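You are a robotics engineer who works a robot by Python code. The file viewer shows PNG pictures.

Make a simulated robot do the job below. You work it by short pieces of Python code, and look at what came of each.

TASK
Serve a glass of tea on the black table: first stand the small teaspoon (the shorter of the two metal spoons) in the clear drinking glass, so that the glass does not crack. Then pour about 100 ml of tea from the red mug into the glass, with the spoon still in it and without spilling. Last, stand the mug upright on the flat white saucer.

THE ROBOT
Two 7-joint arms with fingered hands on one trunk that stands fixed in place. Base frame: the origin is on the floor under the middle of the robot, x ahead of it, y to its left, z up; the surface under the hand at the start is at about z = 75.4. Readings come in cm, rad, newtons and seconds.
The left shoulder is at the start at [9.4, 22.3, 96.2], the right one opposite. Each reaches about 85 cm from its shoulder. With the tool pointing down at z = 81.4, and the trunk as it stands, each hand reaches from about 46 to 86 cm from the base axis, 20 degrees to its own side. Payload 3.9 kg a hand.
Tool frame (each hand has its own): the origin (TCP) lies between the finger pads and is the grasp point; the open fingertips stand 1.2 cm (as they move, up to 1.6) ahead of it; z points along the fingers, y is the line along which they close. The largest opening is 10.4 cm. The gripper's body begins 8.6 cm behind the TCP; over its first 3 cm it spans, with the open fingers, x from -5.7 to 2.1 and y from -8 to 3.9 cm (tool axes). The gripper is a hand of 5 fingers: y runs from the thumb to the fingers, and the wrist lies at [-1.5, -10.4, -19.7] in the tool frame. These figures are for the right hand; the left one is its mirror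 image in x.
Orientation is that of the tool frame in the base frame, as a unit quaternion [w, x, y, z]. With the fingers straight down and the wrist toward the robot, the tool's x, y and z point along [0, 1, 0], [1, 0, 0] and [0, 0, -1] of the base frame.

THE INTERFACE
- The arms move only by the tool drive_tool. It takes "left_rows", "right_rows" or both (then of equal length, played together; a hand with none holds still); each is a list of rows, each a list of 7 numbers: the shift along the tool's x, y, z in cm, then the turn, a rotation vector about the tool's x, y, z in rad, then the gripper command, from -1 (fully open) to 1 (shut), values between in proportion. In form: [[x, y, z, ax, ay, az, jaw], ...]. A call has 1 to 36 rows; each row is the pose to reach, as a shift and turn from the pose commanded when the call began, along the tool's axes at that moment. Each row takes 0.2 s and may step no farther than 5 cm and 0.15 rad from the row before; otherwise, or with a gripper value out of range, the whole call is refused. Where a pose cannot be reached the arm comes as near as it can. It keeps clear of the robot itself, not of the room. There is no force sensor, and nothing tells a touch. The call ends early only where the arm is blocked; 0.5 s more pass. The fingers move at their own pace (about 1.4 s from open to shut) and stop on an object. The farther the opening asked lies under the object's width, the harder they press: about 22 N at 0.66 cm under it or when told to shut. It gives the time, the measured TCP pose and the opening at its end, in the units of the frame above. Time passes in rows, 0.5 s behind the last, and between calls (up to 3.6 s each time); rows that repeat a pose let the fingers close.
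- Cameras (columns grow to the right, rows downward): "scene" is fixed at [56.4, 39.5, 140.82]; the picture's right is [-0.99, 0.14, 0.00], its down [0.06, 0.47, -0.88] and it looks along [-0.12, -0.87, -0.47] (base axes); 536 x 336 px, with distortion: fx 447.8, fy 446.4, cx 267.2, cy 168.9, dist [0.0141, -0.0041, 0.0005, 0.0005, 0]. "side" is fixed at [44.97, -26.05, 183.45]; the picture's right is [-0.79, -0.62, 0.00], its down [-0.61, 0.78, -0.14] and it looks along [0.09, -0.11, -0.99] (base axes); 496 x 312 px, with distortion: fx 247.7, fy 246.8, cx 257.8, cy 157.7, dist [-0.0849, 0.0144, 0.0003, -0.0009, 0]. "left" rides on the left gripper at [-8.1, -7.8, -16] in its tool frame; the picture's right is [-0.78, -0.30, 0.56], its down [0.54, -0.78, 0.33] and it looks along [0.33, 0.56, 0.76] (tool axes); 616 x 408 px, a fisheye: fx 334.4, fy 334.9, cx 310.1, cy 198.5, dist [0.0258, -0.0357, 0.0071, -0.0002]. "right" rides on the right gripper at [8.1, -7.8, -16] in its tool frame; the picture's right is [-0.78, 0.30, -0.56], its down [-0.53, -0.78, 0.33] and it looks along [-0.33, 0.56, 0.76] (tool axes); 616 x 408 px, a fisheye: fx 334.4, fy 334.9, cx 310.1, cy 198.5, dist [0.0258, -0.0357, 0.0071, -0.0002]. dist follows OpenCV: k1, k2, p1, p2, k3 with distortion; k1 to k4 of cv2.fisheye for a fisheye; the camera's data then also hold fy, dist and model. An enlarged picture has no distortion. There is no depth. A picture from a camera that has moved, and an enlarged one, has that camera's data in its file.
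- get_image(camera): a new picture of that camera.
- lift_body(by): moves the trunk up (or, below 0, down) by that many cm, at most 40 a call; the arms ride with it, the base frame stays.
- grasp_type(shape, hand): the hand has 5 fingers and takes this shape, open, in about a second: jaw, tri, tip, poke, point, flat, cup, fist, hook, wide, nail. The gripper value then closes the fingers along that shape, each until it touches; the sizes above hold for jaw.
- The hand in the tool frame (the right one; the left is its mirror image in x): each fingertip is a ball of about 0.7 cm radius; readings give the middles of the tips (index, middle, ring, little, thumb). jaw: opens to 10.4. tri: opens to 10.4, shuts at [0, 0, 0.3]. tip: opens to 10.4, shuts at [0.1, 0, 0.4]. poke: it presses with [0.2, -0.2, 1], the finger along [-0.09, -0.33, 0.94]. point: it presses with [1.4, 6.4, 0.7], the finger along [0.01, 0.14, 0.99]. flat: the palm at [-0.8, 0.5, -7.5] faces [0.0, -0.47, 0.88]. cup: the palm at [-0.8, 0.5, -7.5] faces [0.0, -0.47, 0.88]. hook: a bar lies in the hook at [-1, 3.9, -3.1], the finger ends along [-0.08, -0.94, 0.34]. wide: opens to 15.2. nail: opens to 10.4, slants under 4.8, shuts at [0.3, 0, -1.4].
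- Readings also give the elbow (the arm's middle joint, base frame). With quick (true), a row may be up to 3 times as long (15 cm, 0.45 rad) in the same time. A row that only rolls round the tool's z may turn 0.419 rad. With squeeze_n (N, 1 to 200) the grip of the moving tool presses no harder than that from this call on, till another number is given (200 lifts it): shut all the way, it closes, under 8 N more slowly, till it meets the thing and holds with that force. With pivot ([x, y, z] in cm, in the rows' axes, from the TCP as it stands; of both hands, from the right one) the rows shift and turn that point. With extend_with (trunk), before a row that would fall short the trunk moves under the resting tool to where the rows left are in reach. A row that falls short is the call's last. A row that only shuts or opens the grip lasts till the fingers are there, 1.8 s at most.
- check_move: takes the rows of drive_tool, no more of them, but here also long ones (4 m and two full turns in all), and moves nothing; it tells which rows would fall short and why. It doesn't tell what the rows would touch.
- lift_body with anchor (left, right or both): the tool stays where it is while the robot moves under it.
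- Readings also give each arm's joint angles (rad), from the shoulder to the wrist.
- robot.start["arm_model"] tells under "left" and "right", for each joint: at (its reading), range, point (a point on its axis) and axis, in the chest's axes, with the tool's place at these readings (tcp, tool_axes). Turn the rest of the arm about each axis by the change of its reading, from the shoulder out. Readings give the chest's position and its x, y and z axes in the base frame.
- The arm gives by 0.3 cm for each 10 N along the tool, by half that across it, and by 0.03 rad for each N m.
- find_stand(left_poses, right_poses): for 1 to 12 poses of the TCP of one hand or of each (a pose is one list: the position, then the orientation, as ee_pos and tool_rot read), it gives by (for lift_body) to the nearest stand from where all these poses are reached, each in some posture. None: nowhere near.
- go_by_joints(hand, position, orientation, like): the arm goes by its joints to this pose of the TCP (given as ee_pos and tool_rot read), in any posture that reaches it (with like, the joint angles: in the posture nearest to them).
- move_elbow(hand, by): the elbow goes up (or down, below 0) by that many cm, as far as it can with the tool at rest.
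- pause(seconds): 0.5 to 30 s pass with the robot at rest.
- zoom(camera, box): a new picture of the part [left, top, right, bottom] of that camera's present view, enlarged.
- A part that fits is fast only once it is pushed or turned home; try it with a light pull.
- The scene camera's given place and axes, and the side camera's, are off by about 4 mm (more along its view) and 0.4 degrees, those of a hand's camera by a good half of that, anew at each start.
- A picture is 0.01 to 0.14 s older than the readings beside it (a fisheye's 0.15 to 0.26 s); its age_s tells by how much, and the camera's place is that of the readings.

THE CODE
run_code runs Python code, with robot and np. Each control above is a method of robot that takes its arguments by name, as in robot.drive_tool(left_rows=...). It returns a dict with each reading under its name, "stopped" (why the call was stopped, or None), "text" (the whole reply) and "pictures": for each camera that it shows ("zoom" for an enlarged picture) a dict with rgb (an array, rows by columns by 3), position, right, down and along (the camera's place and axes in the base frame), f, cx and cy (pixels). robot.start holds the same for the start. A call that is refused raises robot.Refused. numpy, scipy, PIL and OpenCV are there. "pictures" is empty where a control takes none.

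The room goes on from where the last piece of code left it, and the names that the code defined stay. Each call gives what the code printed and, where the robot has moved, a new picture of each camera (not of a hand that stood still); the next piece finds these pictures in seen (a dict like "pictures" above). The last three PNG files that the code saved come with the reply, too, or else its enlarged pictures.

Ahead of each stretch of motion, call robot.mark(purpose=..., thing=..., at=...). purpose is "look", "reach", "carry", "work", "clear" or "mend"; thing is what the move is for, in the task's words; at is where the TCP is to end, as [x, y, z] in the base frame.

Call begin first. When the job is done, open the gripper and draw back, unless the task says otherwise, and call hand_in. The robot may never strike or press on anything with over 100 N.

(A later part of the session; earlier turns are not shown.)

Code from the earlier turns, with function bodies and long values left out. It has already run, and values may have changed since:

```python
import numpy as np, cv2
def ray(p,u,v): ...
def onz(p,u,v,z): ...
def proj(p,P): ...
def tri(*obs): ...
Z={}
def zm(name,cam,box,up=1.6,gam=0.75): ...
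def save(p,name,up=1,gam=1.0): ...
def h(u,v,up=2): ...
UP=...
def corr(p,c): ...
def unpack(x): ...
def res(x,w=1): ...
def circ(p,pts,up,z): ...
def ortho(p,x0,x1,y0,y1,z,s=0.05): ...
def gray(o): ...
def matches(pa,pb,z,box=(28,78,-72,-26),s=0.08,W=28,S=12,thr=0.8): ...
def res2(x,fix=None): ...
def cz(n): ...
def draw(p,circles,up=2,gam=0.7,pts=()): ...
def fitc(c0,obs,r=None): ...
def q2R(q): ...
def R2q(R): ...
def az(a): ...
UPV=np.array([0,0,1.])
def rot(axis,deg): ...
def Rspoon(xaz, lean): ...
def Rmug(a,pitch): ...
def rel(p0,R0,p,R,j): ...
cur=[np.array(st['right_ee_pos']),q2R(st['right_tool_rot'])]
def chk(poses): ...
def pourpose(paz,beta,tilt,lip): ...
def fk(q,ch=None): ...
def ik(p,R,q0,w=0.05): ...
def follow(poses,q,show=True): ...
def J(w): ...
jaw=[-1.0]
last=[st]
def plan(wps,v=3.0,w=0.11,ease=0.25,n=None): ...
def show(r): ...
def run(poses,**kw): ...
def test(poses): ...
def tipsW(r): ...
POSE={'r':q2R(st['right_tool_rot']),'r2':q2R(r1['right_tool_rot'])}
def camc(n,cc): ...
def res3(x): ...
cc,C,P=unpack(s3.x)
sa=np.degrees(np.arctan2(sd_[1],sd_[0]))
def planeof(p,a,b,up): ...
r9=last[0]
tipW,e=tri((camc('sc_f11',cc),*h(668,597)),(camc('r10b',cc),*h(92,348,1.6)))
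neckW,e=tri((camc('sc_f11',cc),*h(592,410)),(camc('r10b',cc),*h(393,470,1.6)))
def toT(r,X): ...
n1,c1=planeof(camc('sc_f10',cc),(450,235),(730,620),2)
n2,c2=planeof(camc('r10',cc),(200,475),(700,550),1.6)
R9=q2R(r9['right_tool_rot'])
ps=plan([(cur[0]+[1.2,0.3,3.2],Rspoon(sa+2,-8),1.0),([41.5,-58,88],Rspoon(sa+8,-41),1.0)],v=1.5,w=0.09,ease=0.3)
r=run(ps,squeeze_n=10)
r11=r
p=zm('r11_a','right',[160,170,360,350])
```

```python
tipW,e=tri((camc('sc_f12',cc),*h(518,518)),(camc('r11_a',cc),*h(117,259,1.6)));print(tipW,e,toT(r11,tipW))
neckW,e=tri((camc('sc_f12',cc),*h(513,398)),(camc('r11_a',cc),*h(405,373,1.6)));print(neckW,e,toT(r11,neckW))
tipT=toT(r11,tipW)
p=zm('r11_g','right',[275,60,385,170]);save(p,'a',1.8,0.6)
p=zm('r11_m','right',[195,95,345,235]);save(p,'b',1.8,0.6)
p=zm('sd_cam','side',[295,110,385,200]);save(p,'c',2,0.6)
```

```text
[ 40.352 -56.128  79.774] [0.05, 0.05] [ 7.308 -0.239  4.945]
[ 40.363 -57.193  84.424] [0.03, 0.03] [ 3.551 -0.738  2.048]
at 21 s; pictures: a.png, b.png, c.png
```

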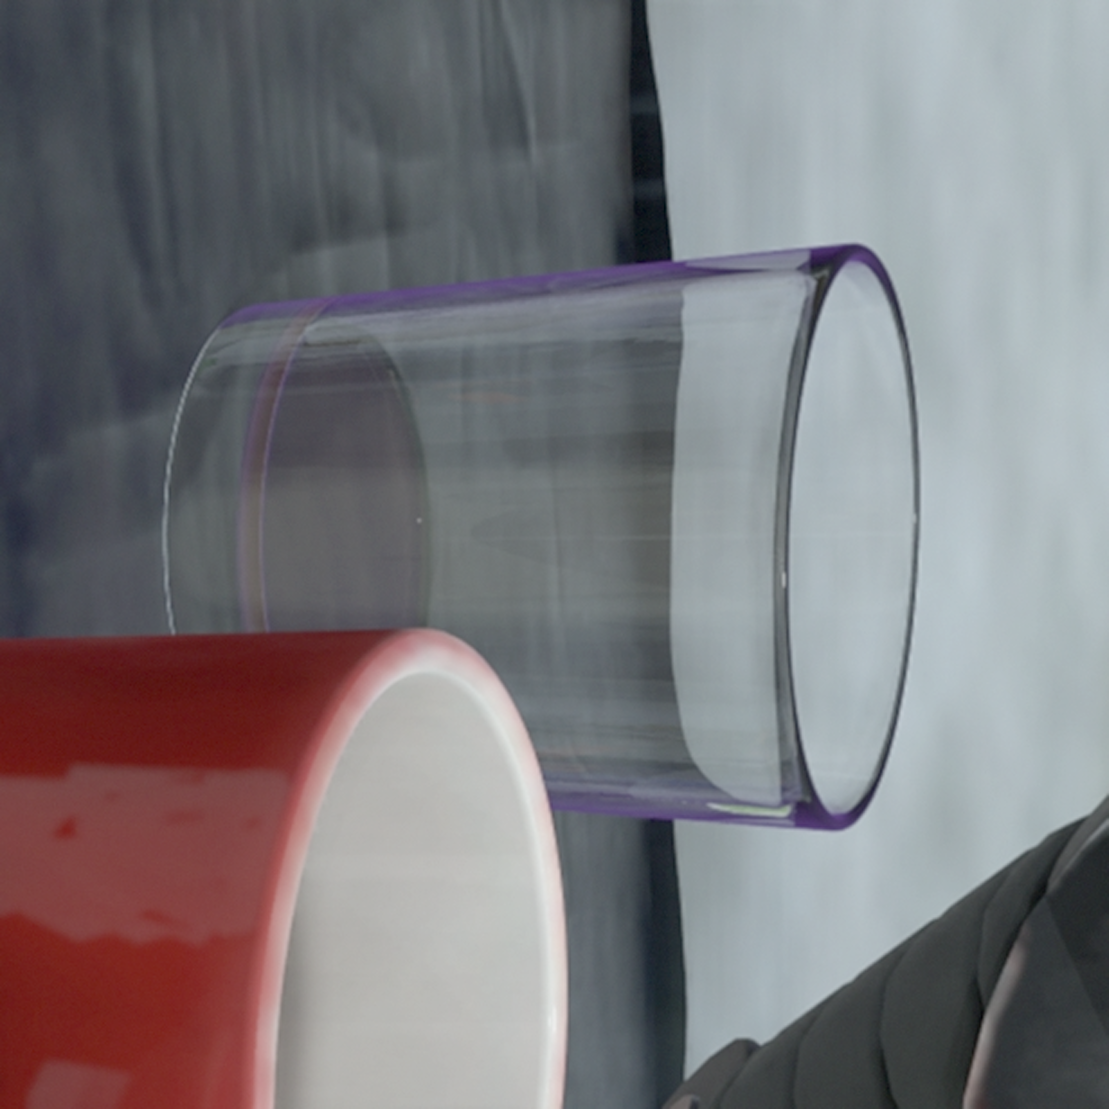

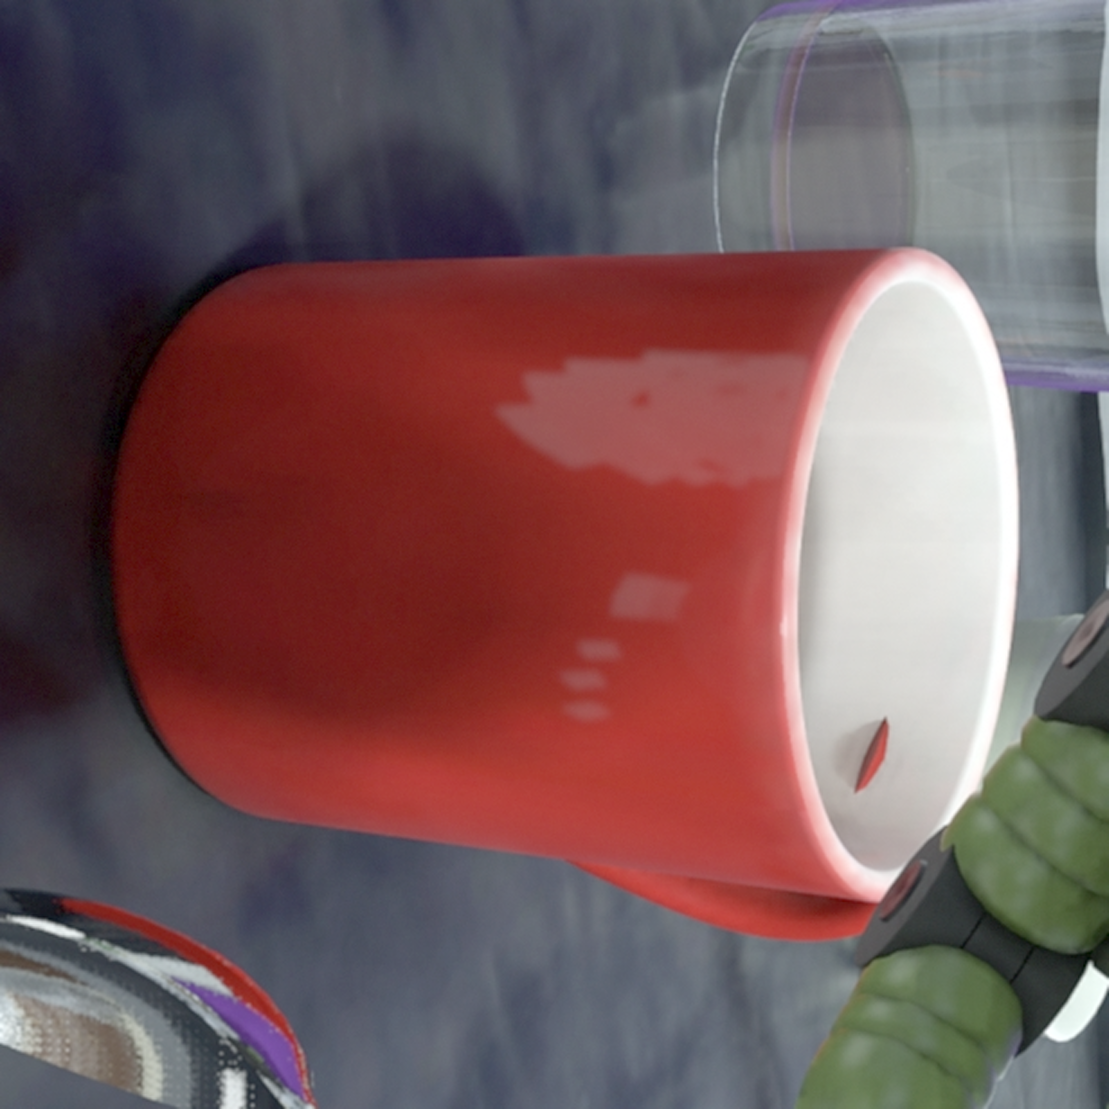

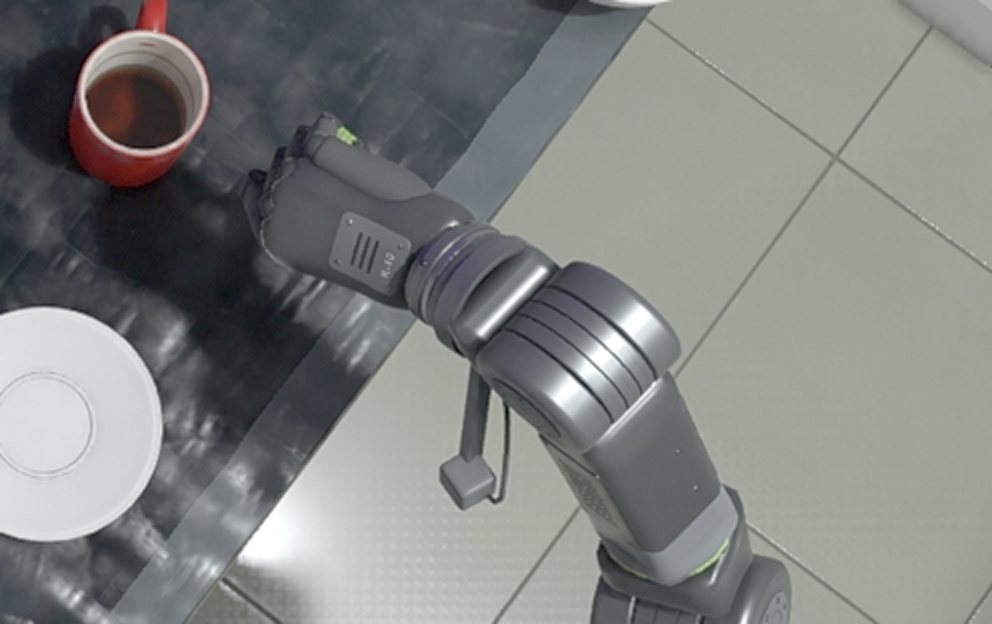

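```python
UP.update({'r11_g':1.8,'r11_m':1.8})
def cz(n): return camc(n,cc)
mg=C['mug_in'];gl=C['gl']
print('rim',circ(cz('r11_g'),[(850,243),(895,300),(920,500),(905,700),(840,829),(795,780),(776,550),(800,320)],1.8,gl[2]))
print('floor',fitc(gl,[('r11_g',[(262,540),(272,420),(300,345),(345,325),(400,375),(428,480),(428,600)])]))
print('floor sc',fitc(gl,[('sc_glass',[(412,490),(450,428),(520,393),(600,382),(680,407),(712,460),(680,512),(600,545),(520,555),(440,538)])]))
print('base',fitc(gl,[('r11_g',[(165,530),(178,410),(215,330),(173,630)])]))
Rf=Rspoon(150,-40)
off=np.array(last[0]['right_ee_pos'])-cur[0]
tipgoal=np.array([gl[0],gl[1],76.9])+0.3*az(-30)
pf=tipgoal-Rf@tipT-off;print(pf)
ps=plan([([45,-56.5,96],Rspoon(125,-41),1),([57,-54.5,98.5],Rspoon(138,-41),1),(pf+[-1.0,0,11.5],Rf,1),(pf+[0,0,7.5],Rf,1),(pf+[0,0,2.2],Rf,1)],v=2.4,ease=0.2);test(ps)
for p_,R_,_ in ps[::2]:print(p_+R_@tipT)
```

```text
rim (array([ 72.618, -54.551,   4.472]), np.float64(0.3856999237936529))
floor (array([77.534,  3.215]), np.float64(0.3643068648900152))
floor sc (array([76.849,  3.298]), np.float64(0.12914312492157842))
base (array([75.86 ,  2.992]), np.float64(0.08321549731928357))
[ 72.813 -55.143  85.086]
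24 every row is in reach
[ 40.223 -56.092  79.787]
[ 40.669 -55.777  82.137]
[ 42.197 -55.167  86.007]
[ 44.893 -54.435  88.173]
[ 49.378 -53.587  89.397]
[ 54.411 -53.147  89.961]
[ 59.48  -53.354  89.854]
[ 64.942 -53.75   89.359]
[ 68.954 -54.088  88.458]
[ 70.542 -54.14   84.984]
[ 70.598 -54.14   81.006]
[ 70.598 -54.14   79.037]
at 21 s; pictures: scene, side
```

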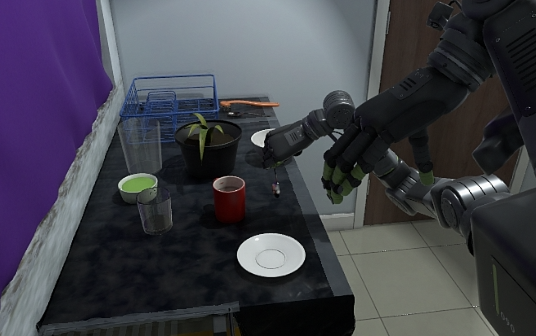

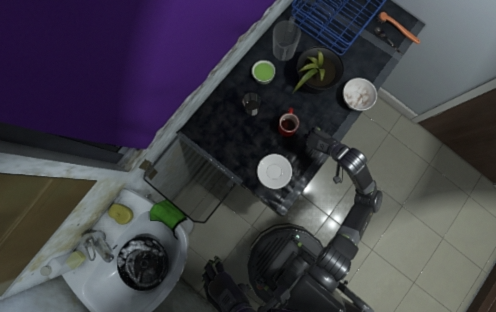

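```python
robot.mark(purpose='carry',thing='small teaspoon into the glass',at=[float(x) for x in pf])
r=run(ps)
r12=r;POSE['r12']=q2R(r['right_tool_rot'])
p=zm('sc_g12','scene',[105,150,215,240]);save(p,'a',2,0.6)
p=zm('r12_a','right',[150,150,380,360]);save(p,'b',1.8,0.5)
p=zm('l_g12','left',[490,0,590,70]);save(p,'c',1.6,0.6)
```

```text
t 26.2 stopped None pos [72.93, -55.11, 87.6] d [0.117 0.033 0.314] drot [ 0.     0.    -0.004] open 0.0
 tips [[0.87, 0.18, -1.42], [-0.76, -0.39, -5.89], [-2.5, -0.44, -6.57], [-3.71, -0.52, -6.98], [0.23, -0.63, -1.58]] 
 q [-0.902, 2.199, 1.052, 0.712, 2.505, -0.89, -1.794] elbow [28.82, -47.76, 102.5] chest [5.78, -0.22, 97.25]
at 26 s; pictures: scene, right, side, a.png, b.png, c.png
```

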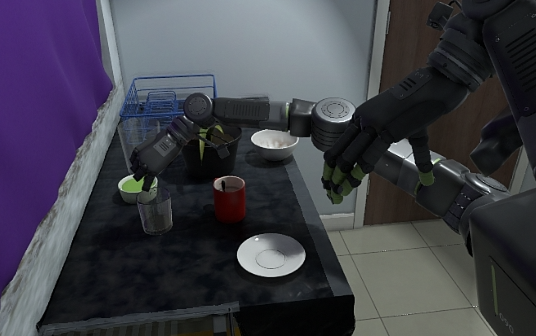

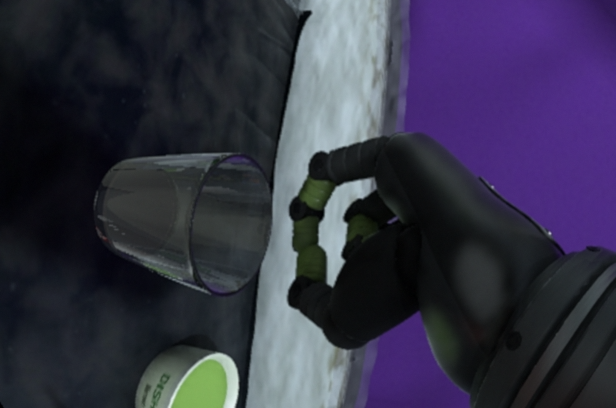

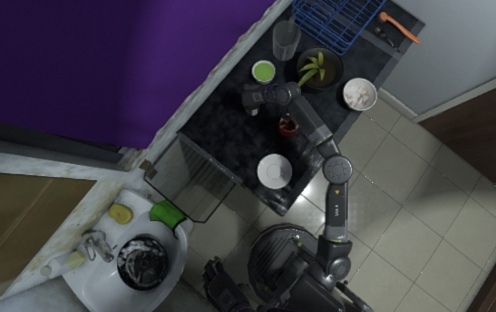

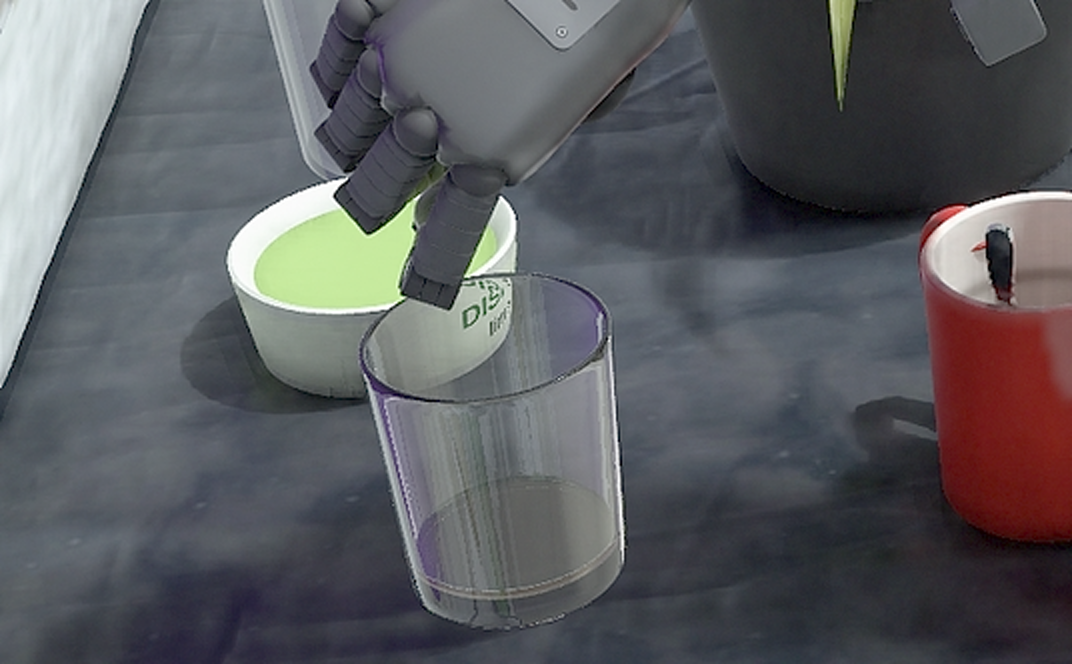

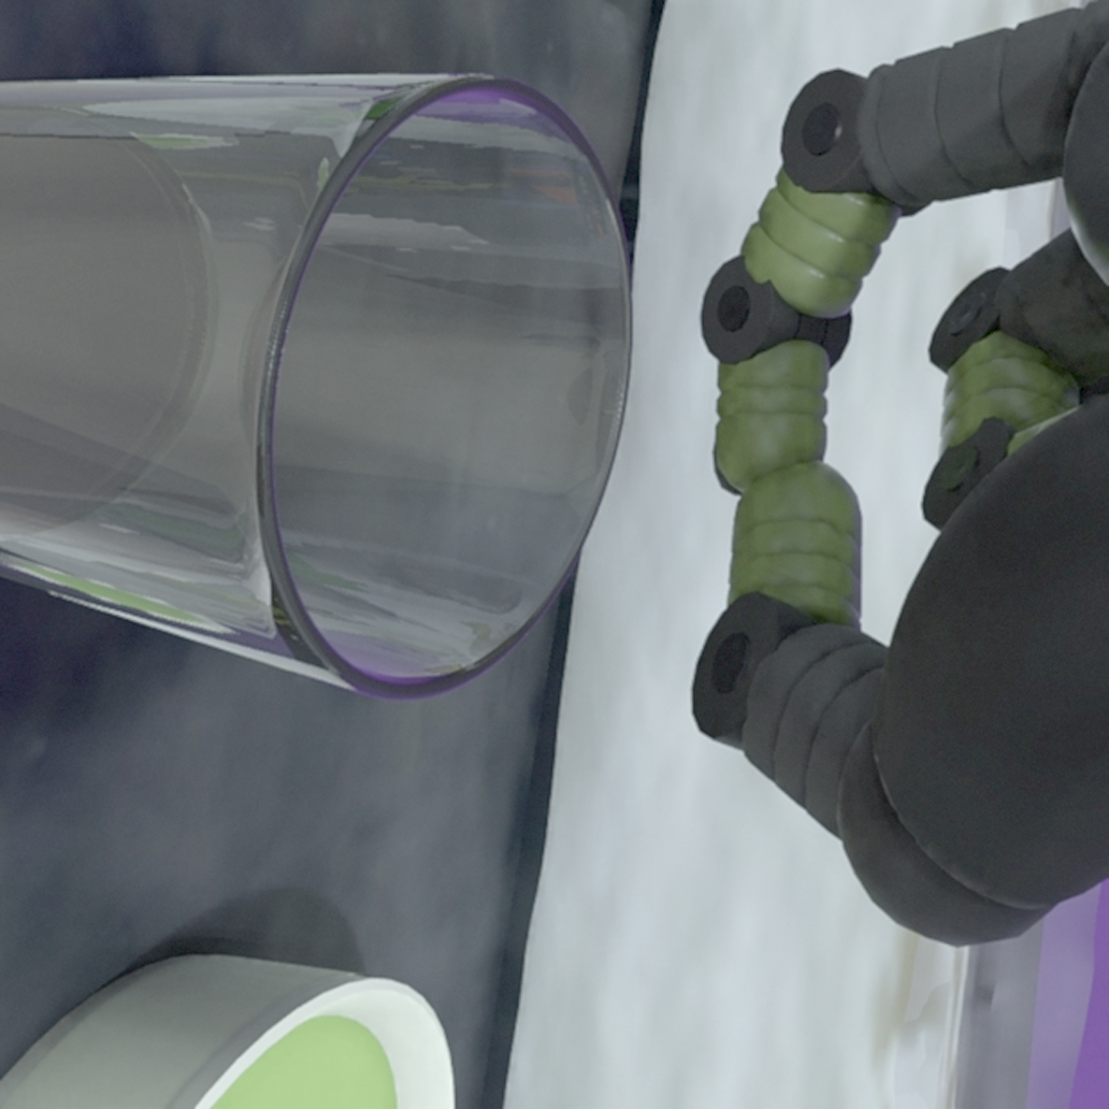

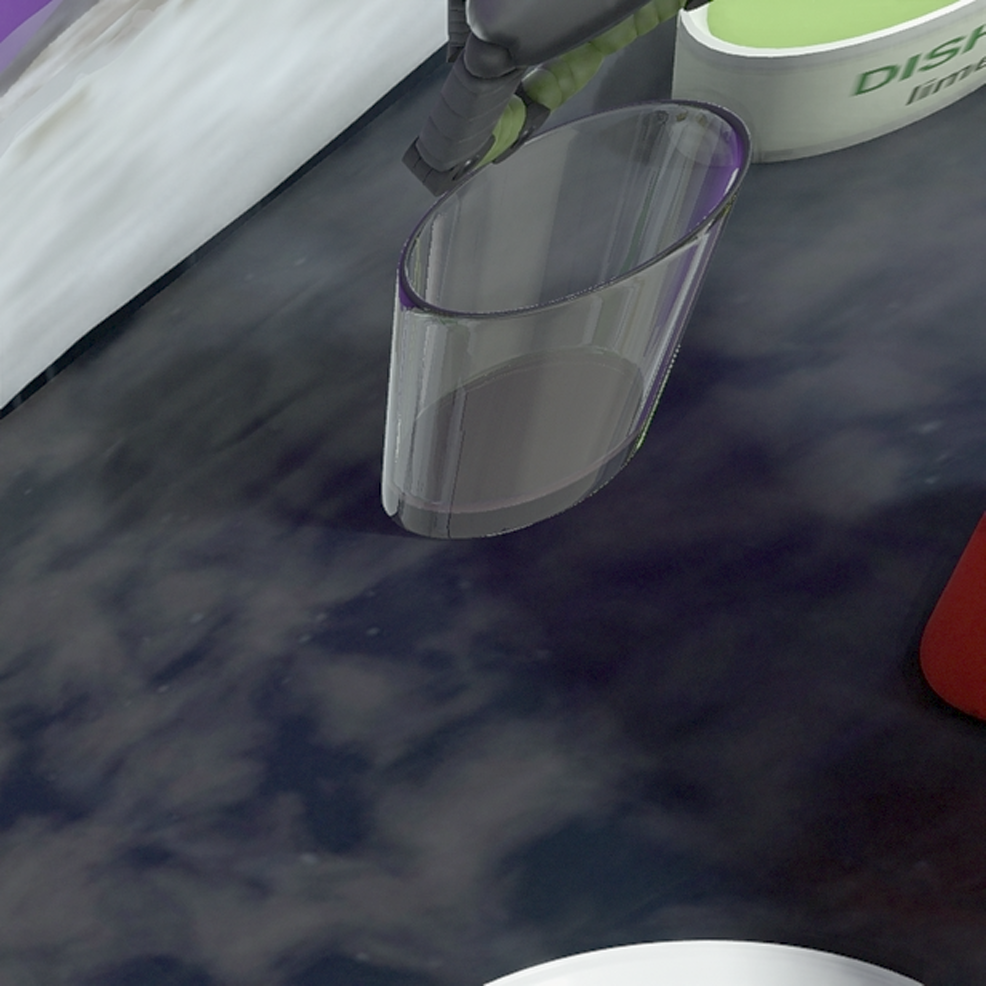

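```python
p=zm('sc_m13','scene',[200,165,260,205]);save(p,'a',2,0.6)
p=zm('sd_m13','side',[262,100,322,140]);save(p,'b',2,0.6)
p=zm('l_m13','left',[556,0,616,80]);save(p,'c',1.6,0.6)
```

```text
at 26 s; pictures: a.png, b.png, c.png
```

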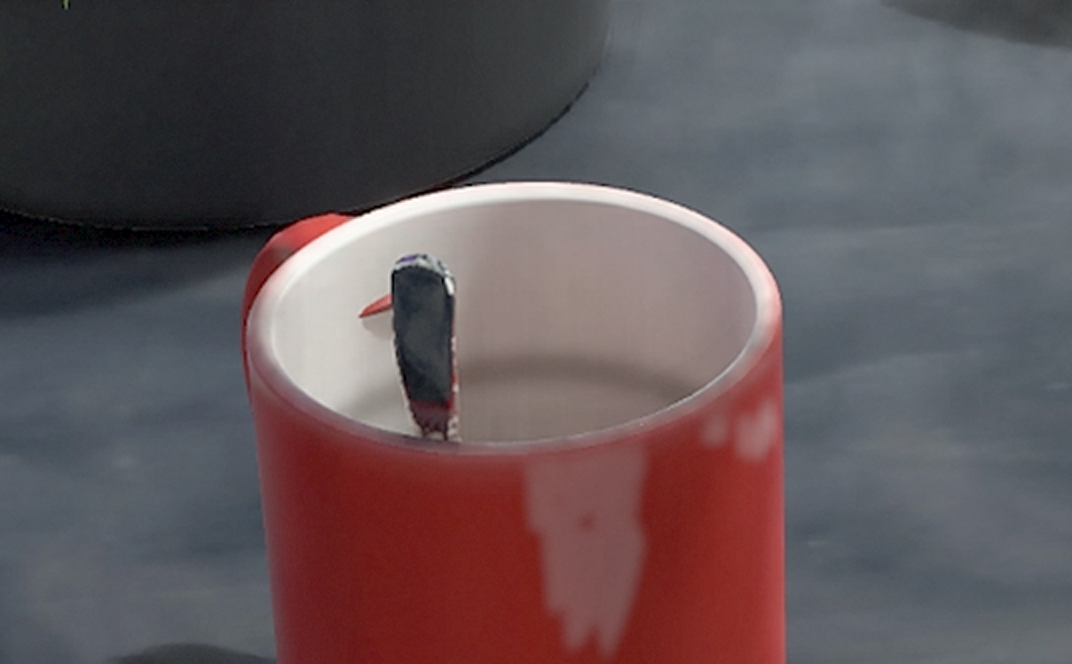

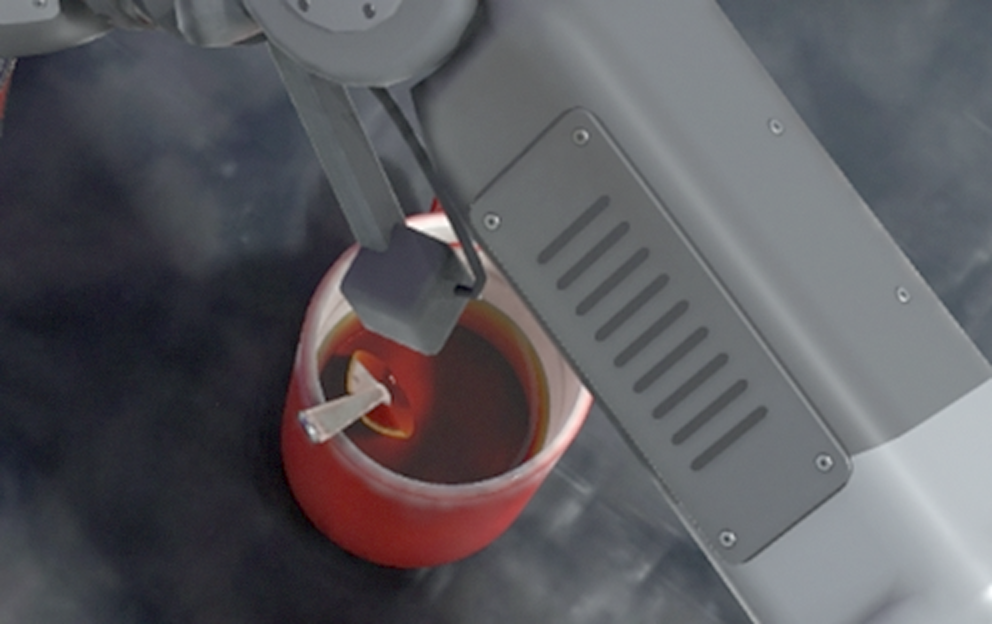

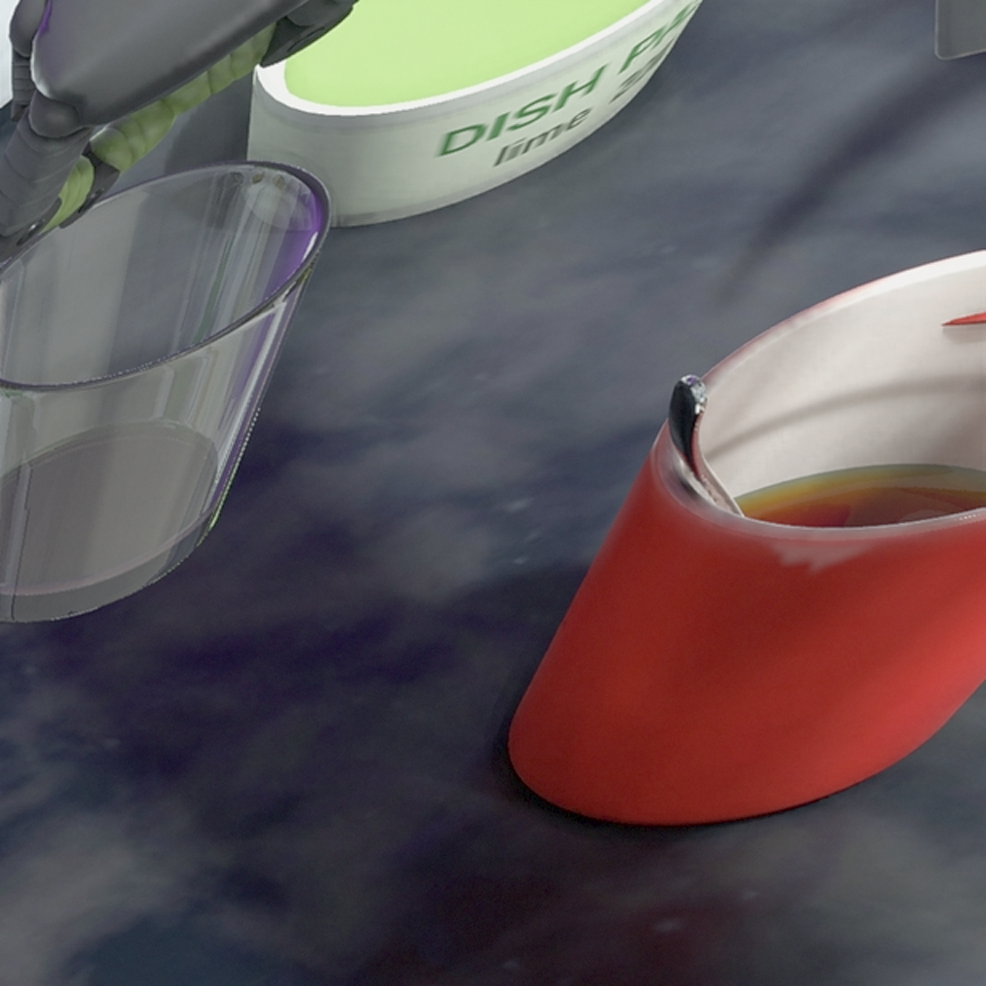

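```python
E,e=tri((cz('sc_m13'),*h(420,258)),(cz('sd_m13'),*h(309,428)),(cz('l_m13'),*h(690,379,1.6)));print('end',E,e)
print(tri((cz('sc_m13'),*h(420,258)),(cz('sd_m13'),*h(309,428))),tri((cz('sc_m13'),*h(420,258)),(cz('l_m13'),*h(690,379,1.6))))
UP['sc_m13']=2
print('rim now',circ(cz('sc_m13'),[(272,340),(300,272),(400,218),(530,198),(660,219),(735,263),(755,310),(720,372),(620,423),(500,442),(380,428),(300,388)],2,mg[2]),mg)
for z in(88.5,87,85,83,81):
    print(z,onz(cz('sd_m13'),*h(382,392),z))
print('edges',onz(cz('sd_m13'),*h(303,412),E[2]-0.4),onz(cz('sd_m13'),*h(319,443),E[2]-0.4))
print('bowl',onz(cz('sd_m13'),*h(357,352),79),onz(cz('sd_m13'),*h(410,436),79))
o,d=ray(cz('sc_m13'),*h(440,438))
for y in(-52,-52.5,-53,-53.5):print(o+d*(y-o[1])/d[1])
```

```text
end [ 53.917 -51.188  88.931] [0.04, 0.1, 0.09]
(array([ 53.88 , -51.253,  88.837]), [0.05, 0.05]) (array([ 53.956, -51.128,  88.962]), [0.05, 0.05])
rim now (array([ 52.48 , -56.182,   3.574]), np.float64(0.032584903159149636)) [ 52.437 -56.203  84.899   3.589]
88.5 [ 52.965 -53.27   88.5  ]
87 [ 53.085 -53.7    87.   ]
85 [ 53.245 -54.273  85.   ]
83 [ 53.406 -54.847  83.   ]
81 [ 53.566 -55.42   81.   ]
edges [ 54.239 -51.568  88.531] [ 53.412 -51.174  88.531]
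bowl [ 55.   -56.48  79.  ] [ 52.319 -55.468  79.   ]
[ 53.776 -52.     85.428]
[ 53.762 -52.5    85.125]
[ 53.748 -53.     84.822]
[ 53.734 -53.5    84.519]
at 26 s; pictures: none, as the robot has not moved
```

```python
def Rh(yaz,roll,lean):
    R=Rspoon(yaz+90,0);R=rot(az(yaz+90),roll)@R
    return rot(R[:,1],lean)@R
R2=Rh(69,26,-25);print(R2)
ax=np.cos(np.radians(26))*UPV+np.sin(np.radians(26))*az(72)   # along the handle, upward
G=np.array([53.72,-51.88,86.6])
off=np.array(last[0]['right_ee_pos'])-cur[0]
pg2=G-R2@np.array([0.05,0,0.4])-off
pre=pg2+4.2*ax
q=follow([(pre,R2),(pg2,R2),(pg2+[-1,-2,12],Rh(69,5,-25)),([73,-53,100],Rh(69,5,-25)),([73,-53,88],Rh(69,5,-25))],np.array(last[0]['right_joint angles']))
ps=plan([([66,-53,93],Rh(63,10,-34),J(5)),([57.5,-50.5,93],Rh(68,23,-27),J(3)),(pre,R2,J(2.8))],v=2.2);test(ps)
camT=np.array([8.1,-7.8,-16])
for p_,R_,_ in ps[::2]:print(p_,p_+R_@camT)
```

```text
[[-0.913  0.322  0.252]
 [ 0.152  0.839 -0.522]
 [-0.38  -0.438 -0.815]]
[ 54.1 -50.   90.4] [-0.25  1.94  0.71  1.51  1.9  -1.3  -1.25] err0.00 elb [ 17. -52. 107.] wr [ 47. -49. 112.]
[ 53.5 -51.7  86.6] [-0.27  1.87  0.68  1.54  1.85 -1.25 -1.28] err0.00 elb [ 17. -53. 105.] wr [ 47. -50. 108.]
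[ 52.5 -53.7  98.6] [-0.18  1.89  0.84  1.18  2.2  -1.47 -1.46] err0.00 elb [ 16. -53. 106.] wr [ 43. -59. 118.]
[ 73. -53. 100.] [-0.83  2.53  1.07  0.13  2.47 -1.44 -1.81] err4.01 elb [ 35. -40. 107.] wr [ 59. -56. 117.]
[ 73. -53.  88.] [-1.04  2.5   1.19  0.13  2.46 -1.37 -1.9 ] err3.58 elb [ 36. -40. 102.] wr [ 61. -57. 107.]
14 every row is in reach
[ 72.612 -55.077  87.582] [ 54.472 -53.589  94.736]
[ 70.956 -54.541  89.803] [ 53.153 -53.051  97.758]
[ 67.807 -53.554  92.544] [ 50.663 -52.    101.825]
[ 64.148 -52.413  93.   ] [ 47.851 -50.619 103.66 ]
[ 59.893 -51.089  93.   ] [ 44.639 -48.83  105.028]
[ 56.178 -50.255  92.489] [ 41.841 -47.493 105.5  ]
[ 54.331 -49.984  90.644] [ 40.349 -46.972 103.981]
at 26 s; pictures: scene, side
```

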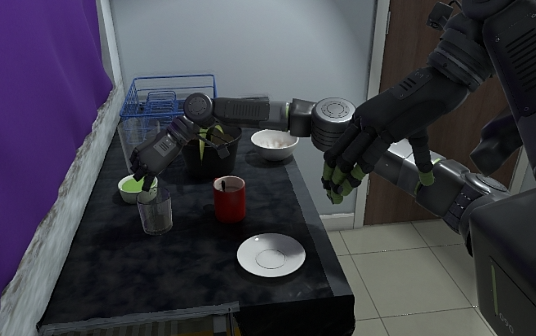

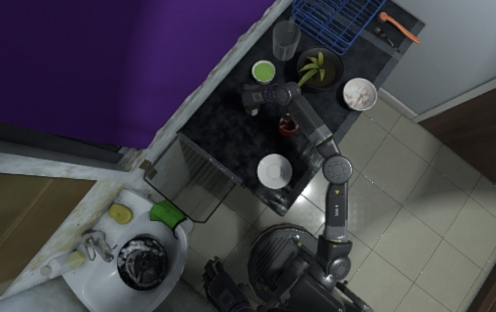

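```python
R2=Rh(69,26,-45)
pg2=G-R2@np.array([0.05,0,0.4])-off
pre=pg2+3.6*ax
q=follow([(pre,R2),(pg2,R2),(pg2+[0,0,11],R2),([74,-50.5,98],Rh(45,26,-45)),([74,-50.5,87.5],Rh(45,26,-45))],np.array(last[0]['right_joint angles']))
ps=plan([([66,-53,92.5],Rh(63,10,-42),J(5)),([57.5,-50.7,92.7],Rh(68,23,-45),J(3)),(pre,R2,J(2.8))],v=2.2);test(ps)
robot.mark(purpose='mend',thing='small teaspoon, fallen into the mug',at=[float(x) for x in pg2])
r=robot.grasp_type(shape='tip',hand='right');jaw[0]=-1
ps=plan([([66,-53,92.5],Rh(63,10,-42),J(5)),([57.5,-50.7,92.7],Rh(68,23,-45),J(3)),(pre,R2,J(2.8))],v=2.2)
r=run(ps,squeeze_n=200)
r14=r;POSE['r14']=q2R(r['right_tool_rot'])
p=zm('sc_m14','scene',[190,145,280,205]);save(p,'a',2,0.6)
p=zm('r14_a','right',[190,170,370,340]);save(p,'b',1.8,0.6)
print(tipsW(r)[[0,4]])
```

```text
[ 53.9 -50.2  89.8] [-0.25  1.65  0.86  1.79  1.59 -1.18 -1.33] err0.00 elb [ 13. -55.  99.] wr [ 41. -48. 108.]
[ 53.4 -51.7  86.6] [-0.28  1.59  0.83  1.8   1.55 -1.14 -1.37] err0.00 elb [ 12. -55.  97.] wr [ 40. -50. 105.]
[ 53.4 -51.7  97.6] [-0.16  1.75  0.94  1.65  1.7  -1.33 -1.4 ] err0.00 elb [ 14. -54. 102.] wr [ 40. -50. 116.]
[ 74.  -50.5  98. ] [-0.73  2.52  0.98  0.66  1.85 -1.1  -1.24] err0.00 elb [ 34. -40. 109.] wr [ 63. -43. 116.]
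[ 74.  -50.5  87.5] [-0.81  2.41  0.91  0.91  1.75 -0.88 -1.05] err0.00 elb [ 33. -43. 106.] wr [ 63. -43. 106.]
14 every row is in reach
t 30.4 stopped None pos [54.04, -50.1, 90.23] d [0.131 0.093 0.422] drot [-0.001 -0.004 -0.003] open 2.59
 tips [[0.01, 2.16, 0.42], [-0.86, -0.4, -4.71], [-2.51, -0.73, -5.47], [-3.64, -0.79, -6.12], [0.07, -2.22, 0.3]] 
 q [-0.093, 1.67, 0.707, 1.805, 1.597, -1.171, -1.314] elbow [12.59, -54.69, 99.89] chest [5.79, -0.21, 97.25]
[[ 54.967 -48.519  89.012]
 [ 53.427 -52.126  90.968]]
at 30 s; pictures: scene, right, side, a.png, b.png
```

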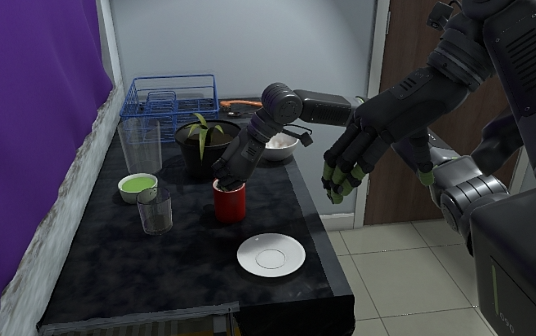

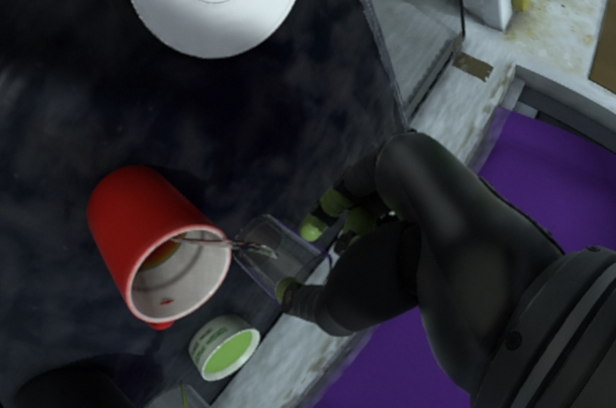

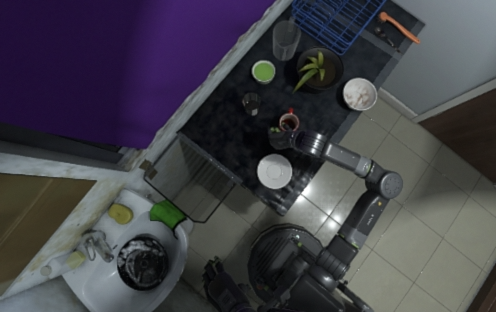

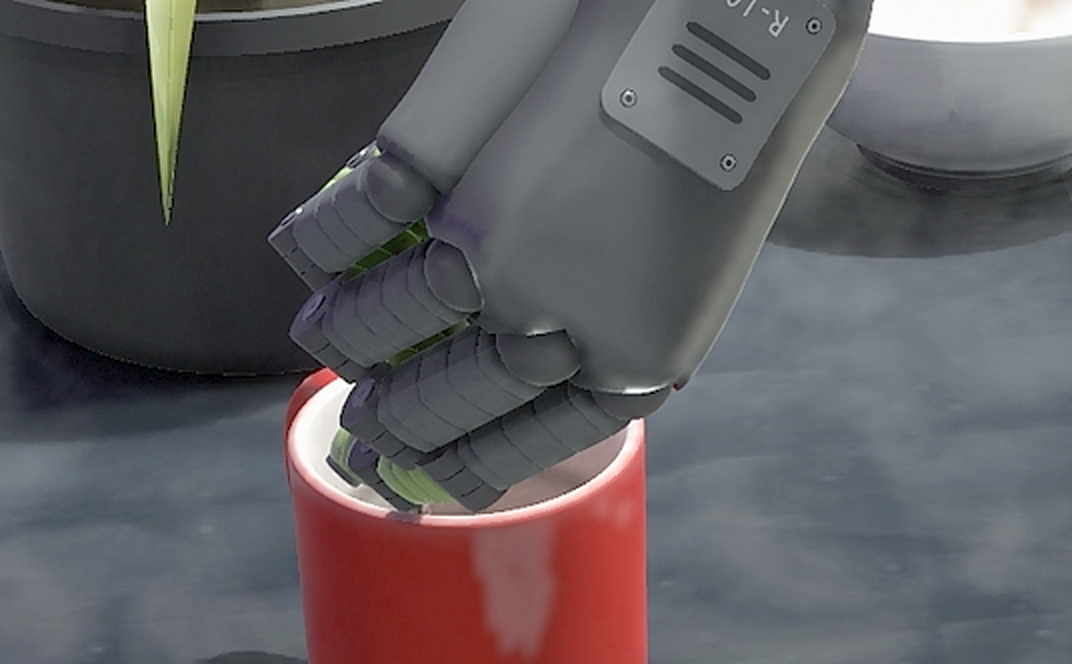

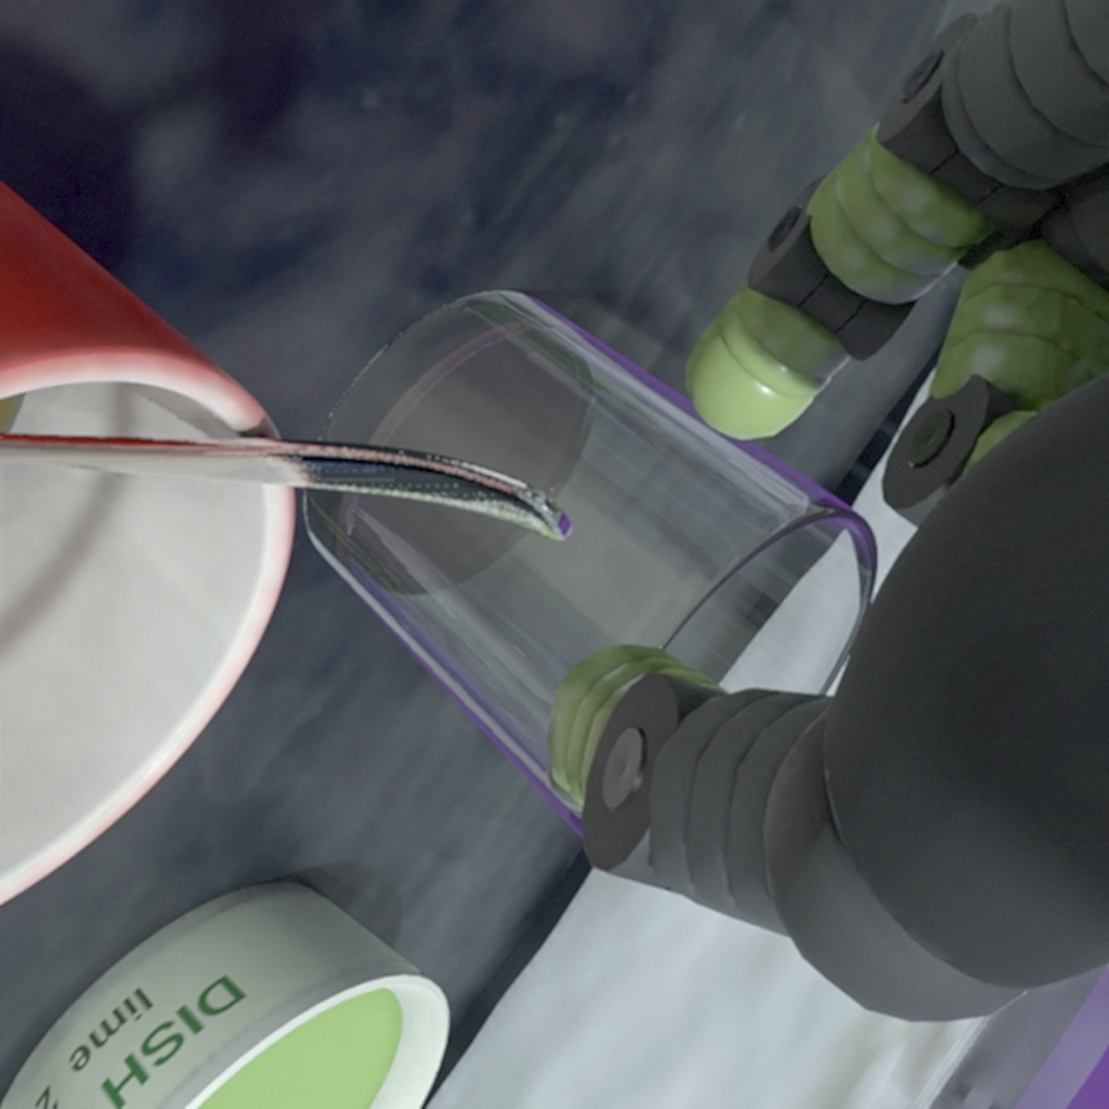

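```python
T=tipsW(r14)[[0,4]]
print((proj(cz('sc_m14'),T)+.5)*2,(proj(cz('r14_a'),T)+.5)*1.8,(proj(cz('r14_a'),[E,G])+.5)*1.8)
print(tri((cz('sc_m13'),*h(420,258)),(cz('sd_m13'),*h(309,428)),(cz('r14_a'),*h(568,526,1.8))))
n1,c1=planeof(cz('sc_m13'),(424,320),(438,435),2)
H=[]
for uv in[(568,526),(520,505),(480,490),(400,472),(300,463),(150,457),(20,452)]:
    o,d=ray(cz('r14_a'),*h(*uv,1.8));X=o+d*(c1-n1@o)/(n1@d);H.append(X);print(uv,X,round(np.linalg.norm(X-H[0]),2),toT(r14,X))
p=zm('sc_m14b','scene',[210,172,245,196]);save(draw(cz('sc_m14b'),[],2,0.6,[(T,(255,0,0)),(H,(0,255,255))]),'a')
```

```text
[[360.585 456.499]
 [420.647 283.948]] [[741.187 360.449]
 [605.259 731.355]] [[546.604 539.389]
 [359.201 466.814]]
(array([ 53.887, -51.049,  89.032]), [0.08, 0.16, 0.12])
(568, 526) [ 53.985 -50.951  89.017] 0.0 [ 0.846 -0.199  1.202]
(520, 505) [ 53.954 -51.103  88.414] 0.62 [ 1.26  -0.073  1.649]
(480, 490) [ 53.928 -51.252  87.917] 1.14 [1.602 0.011 2.031]
(400, 472) [ 53.88  -51.661  86.977] 2.16 [2.253 0.065 2.822]
(300, 463) [ 53.823 -52.308  85.851] 3.45 [ 3.037 -0.003  3.856]
(150, 457) [ 53.736 -53.4    84.122] 5.48 [ 4.245 -0.189  5.498]
(20, 452) [ 53.656 -54.413  82.523] 7.37 [ 5.363 -0.364  7.018]
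at 30 s; pictures: a.png
```

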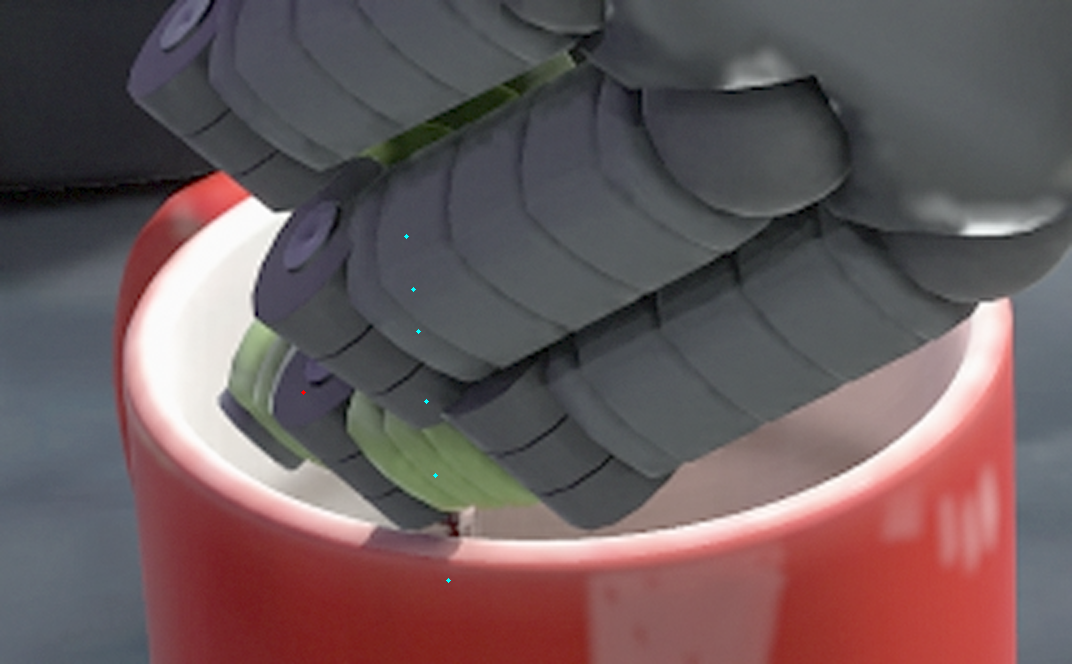

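```python
R14=POSE['r14']
tgt=cur[0]+R14@np.array([2.34-0.10,0.06,2.93-0.38])
r=run(plan([(tgt,R2,J(1.5))],v=1.1,ease=0.35))
r15=r;POSE['r15']=q2R(r['right_tool_rot'])
p=zm('r15_a','right',[235,195,355,315]);
T=tipsW(r)[[0,4]];print(T,[toT(r,X) for X in H[2:5]])
save(draw(cz('r15_a'),[],1.6,0.6,[(T,(255,0,0)),(H,(0,255,255))]),'a')
p=zm('sd_m15','side',[272,108,312,134]);save(draw(cz('sd_m15'),[],2,0.6,[(T,(255,0,0)),(H,(0,255,255))]),'b')
p=zm('l_m15','left',[576,0,616,50]);save(p,'c',1.4,0.6)
```

```text
t 31.9 stopped None pos [53.72, -51.48, 86.94] d [0.112 0.129 0.203] drot [ 0.001 -0.001 -0.001] open 1.5
 tips [[0.1, 1.26, 0.29], [-0.87, -0.27, -4.83], [-2.5, -0.67, -5.62], [-3.55, -0.86, -6.21], [-0.02, -1.07, 0.24]] 
 q [-0.108, 1.6, 0.675, 1.808, 1.552, -1.14, -1.358] elbow [11.76, -54.83, 97.35] chest [5.79, -0.22, 97.25]
[[ 54.209 -50.583  86.141]
 [ 53.522 -52.508  87.268]] [array([-0.79 , -0.169, -0.63 ]), array([-0.14 , -0.116,  0.163]), array([ 0.642, -0.185,  1.198])]
at 32 s; pictures: scene, right, side, a.png, b.png, c.png
```

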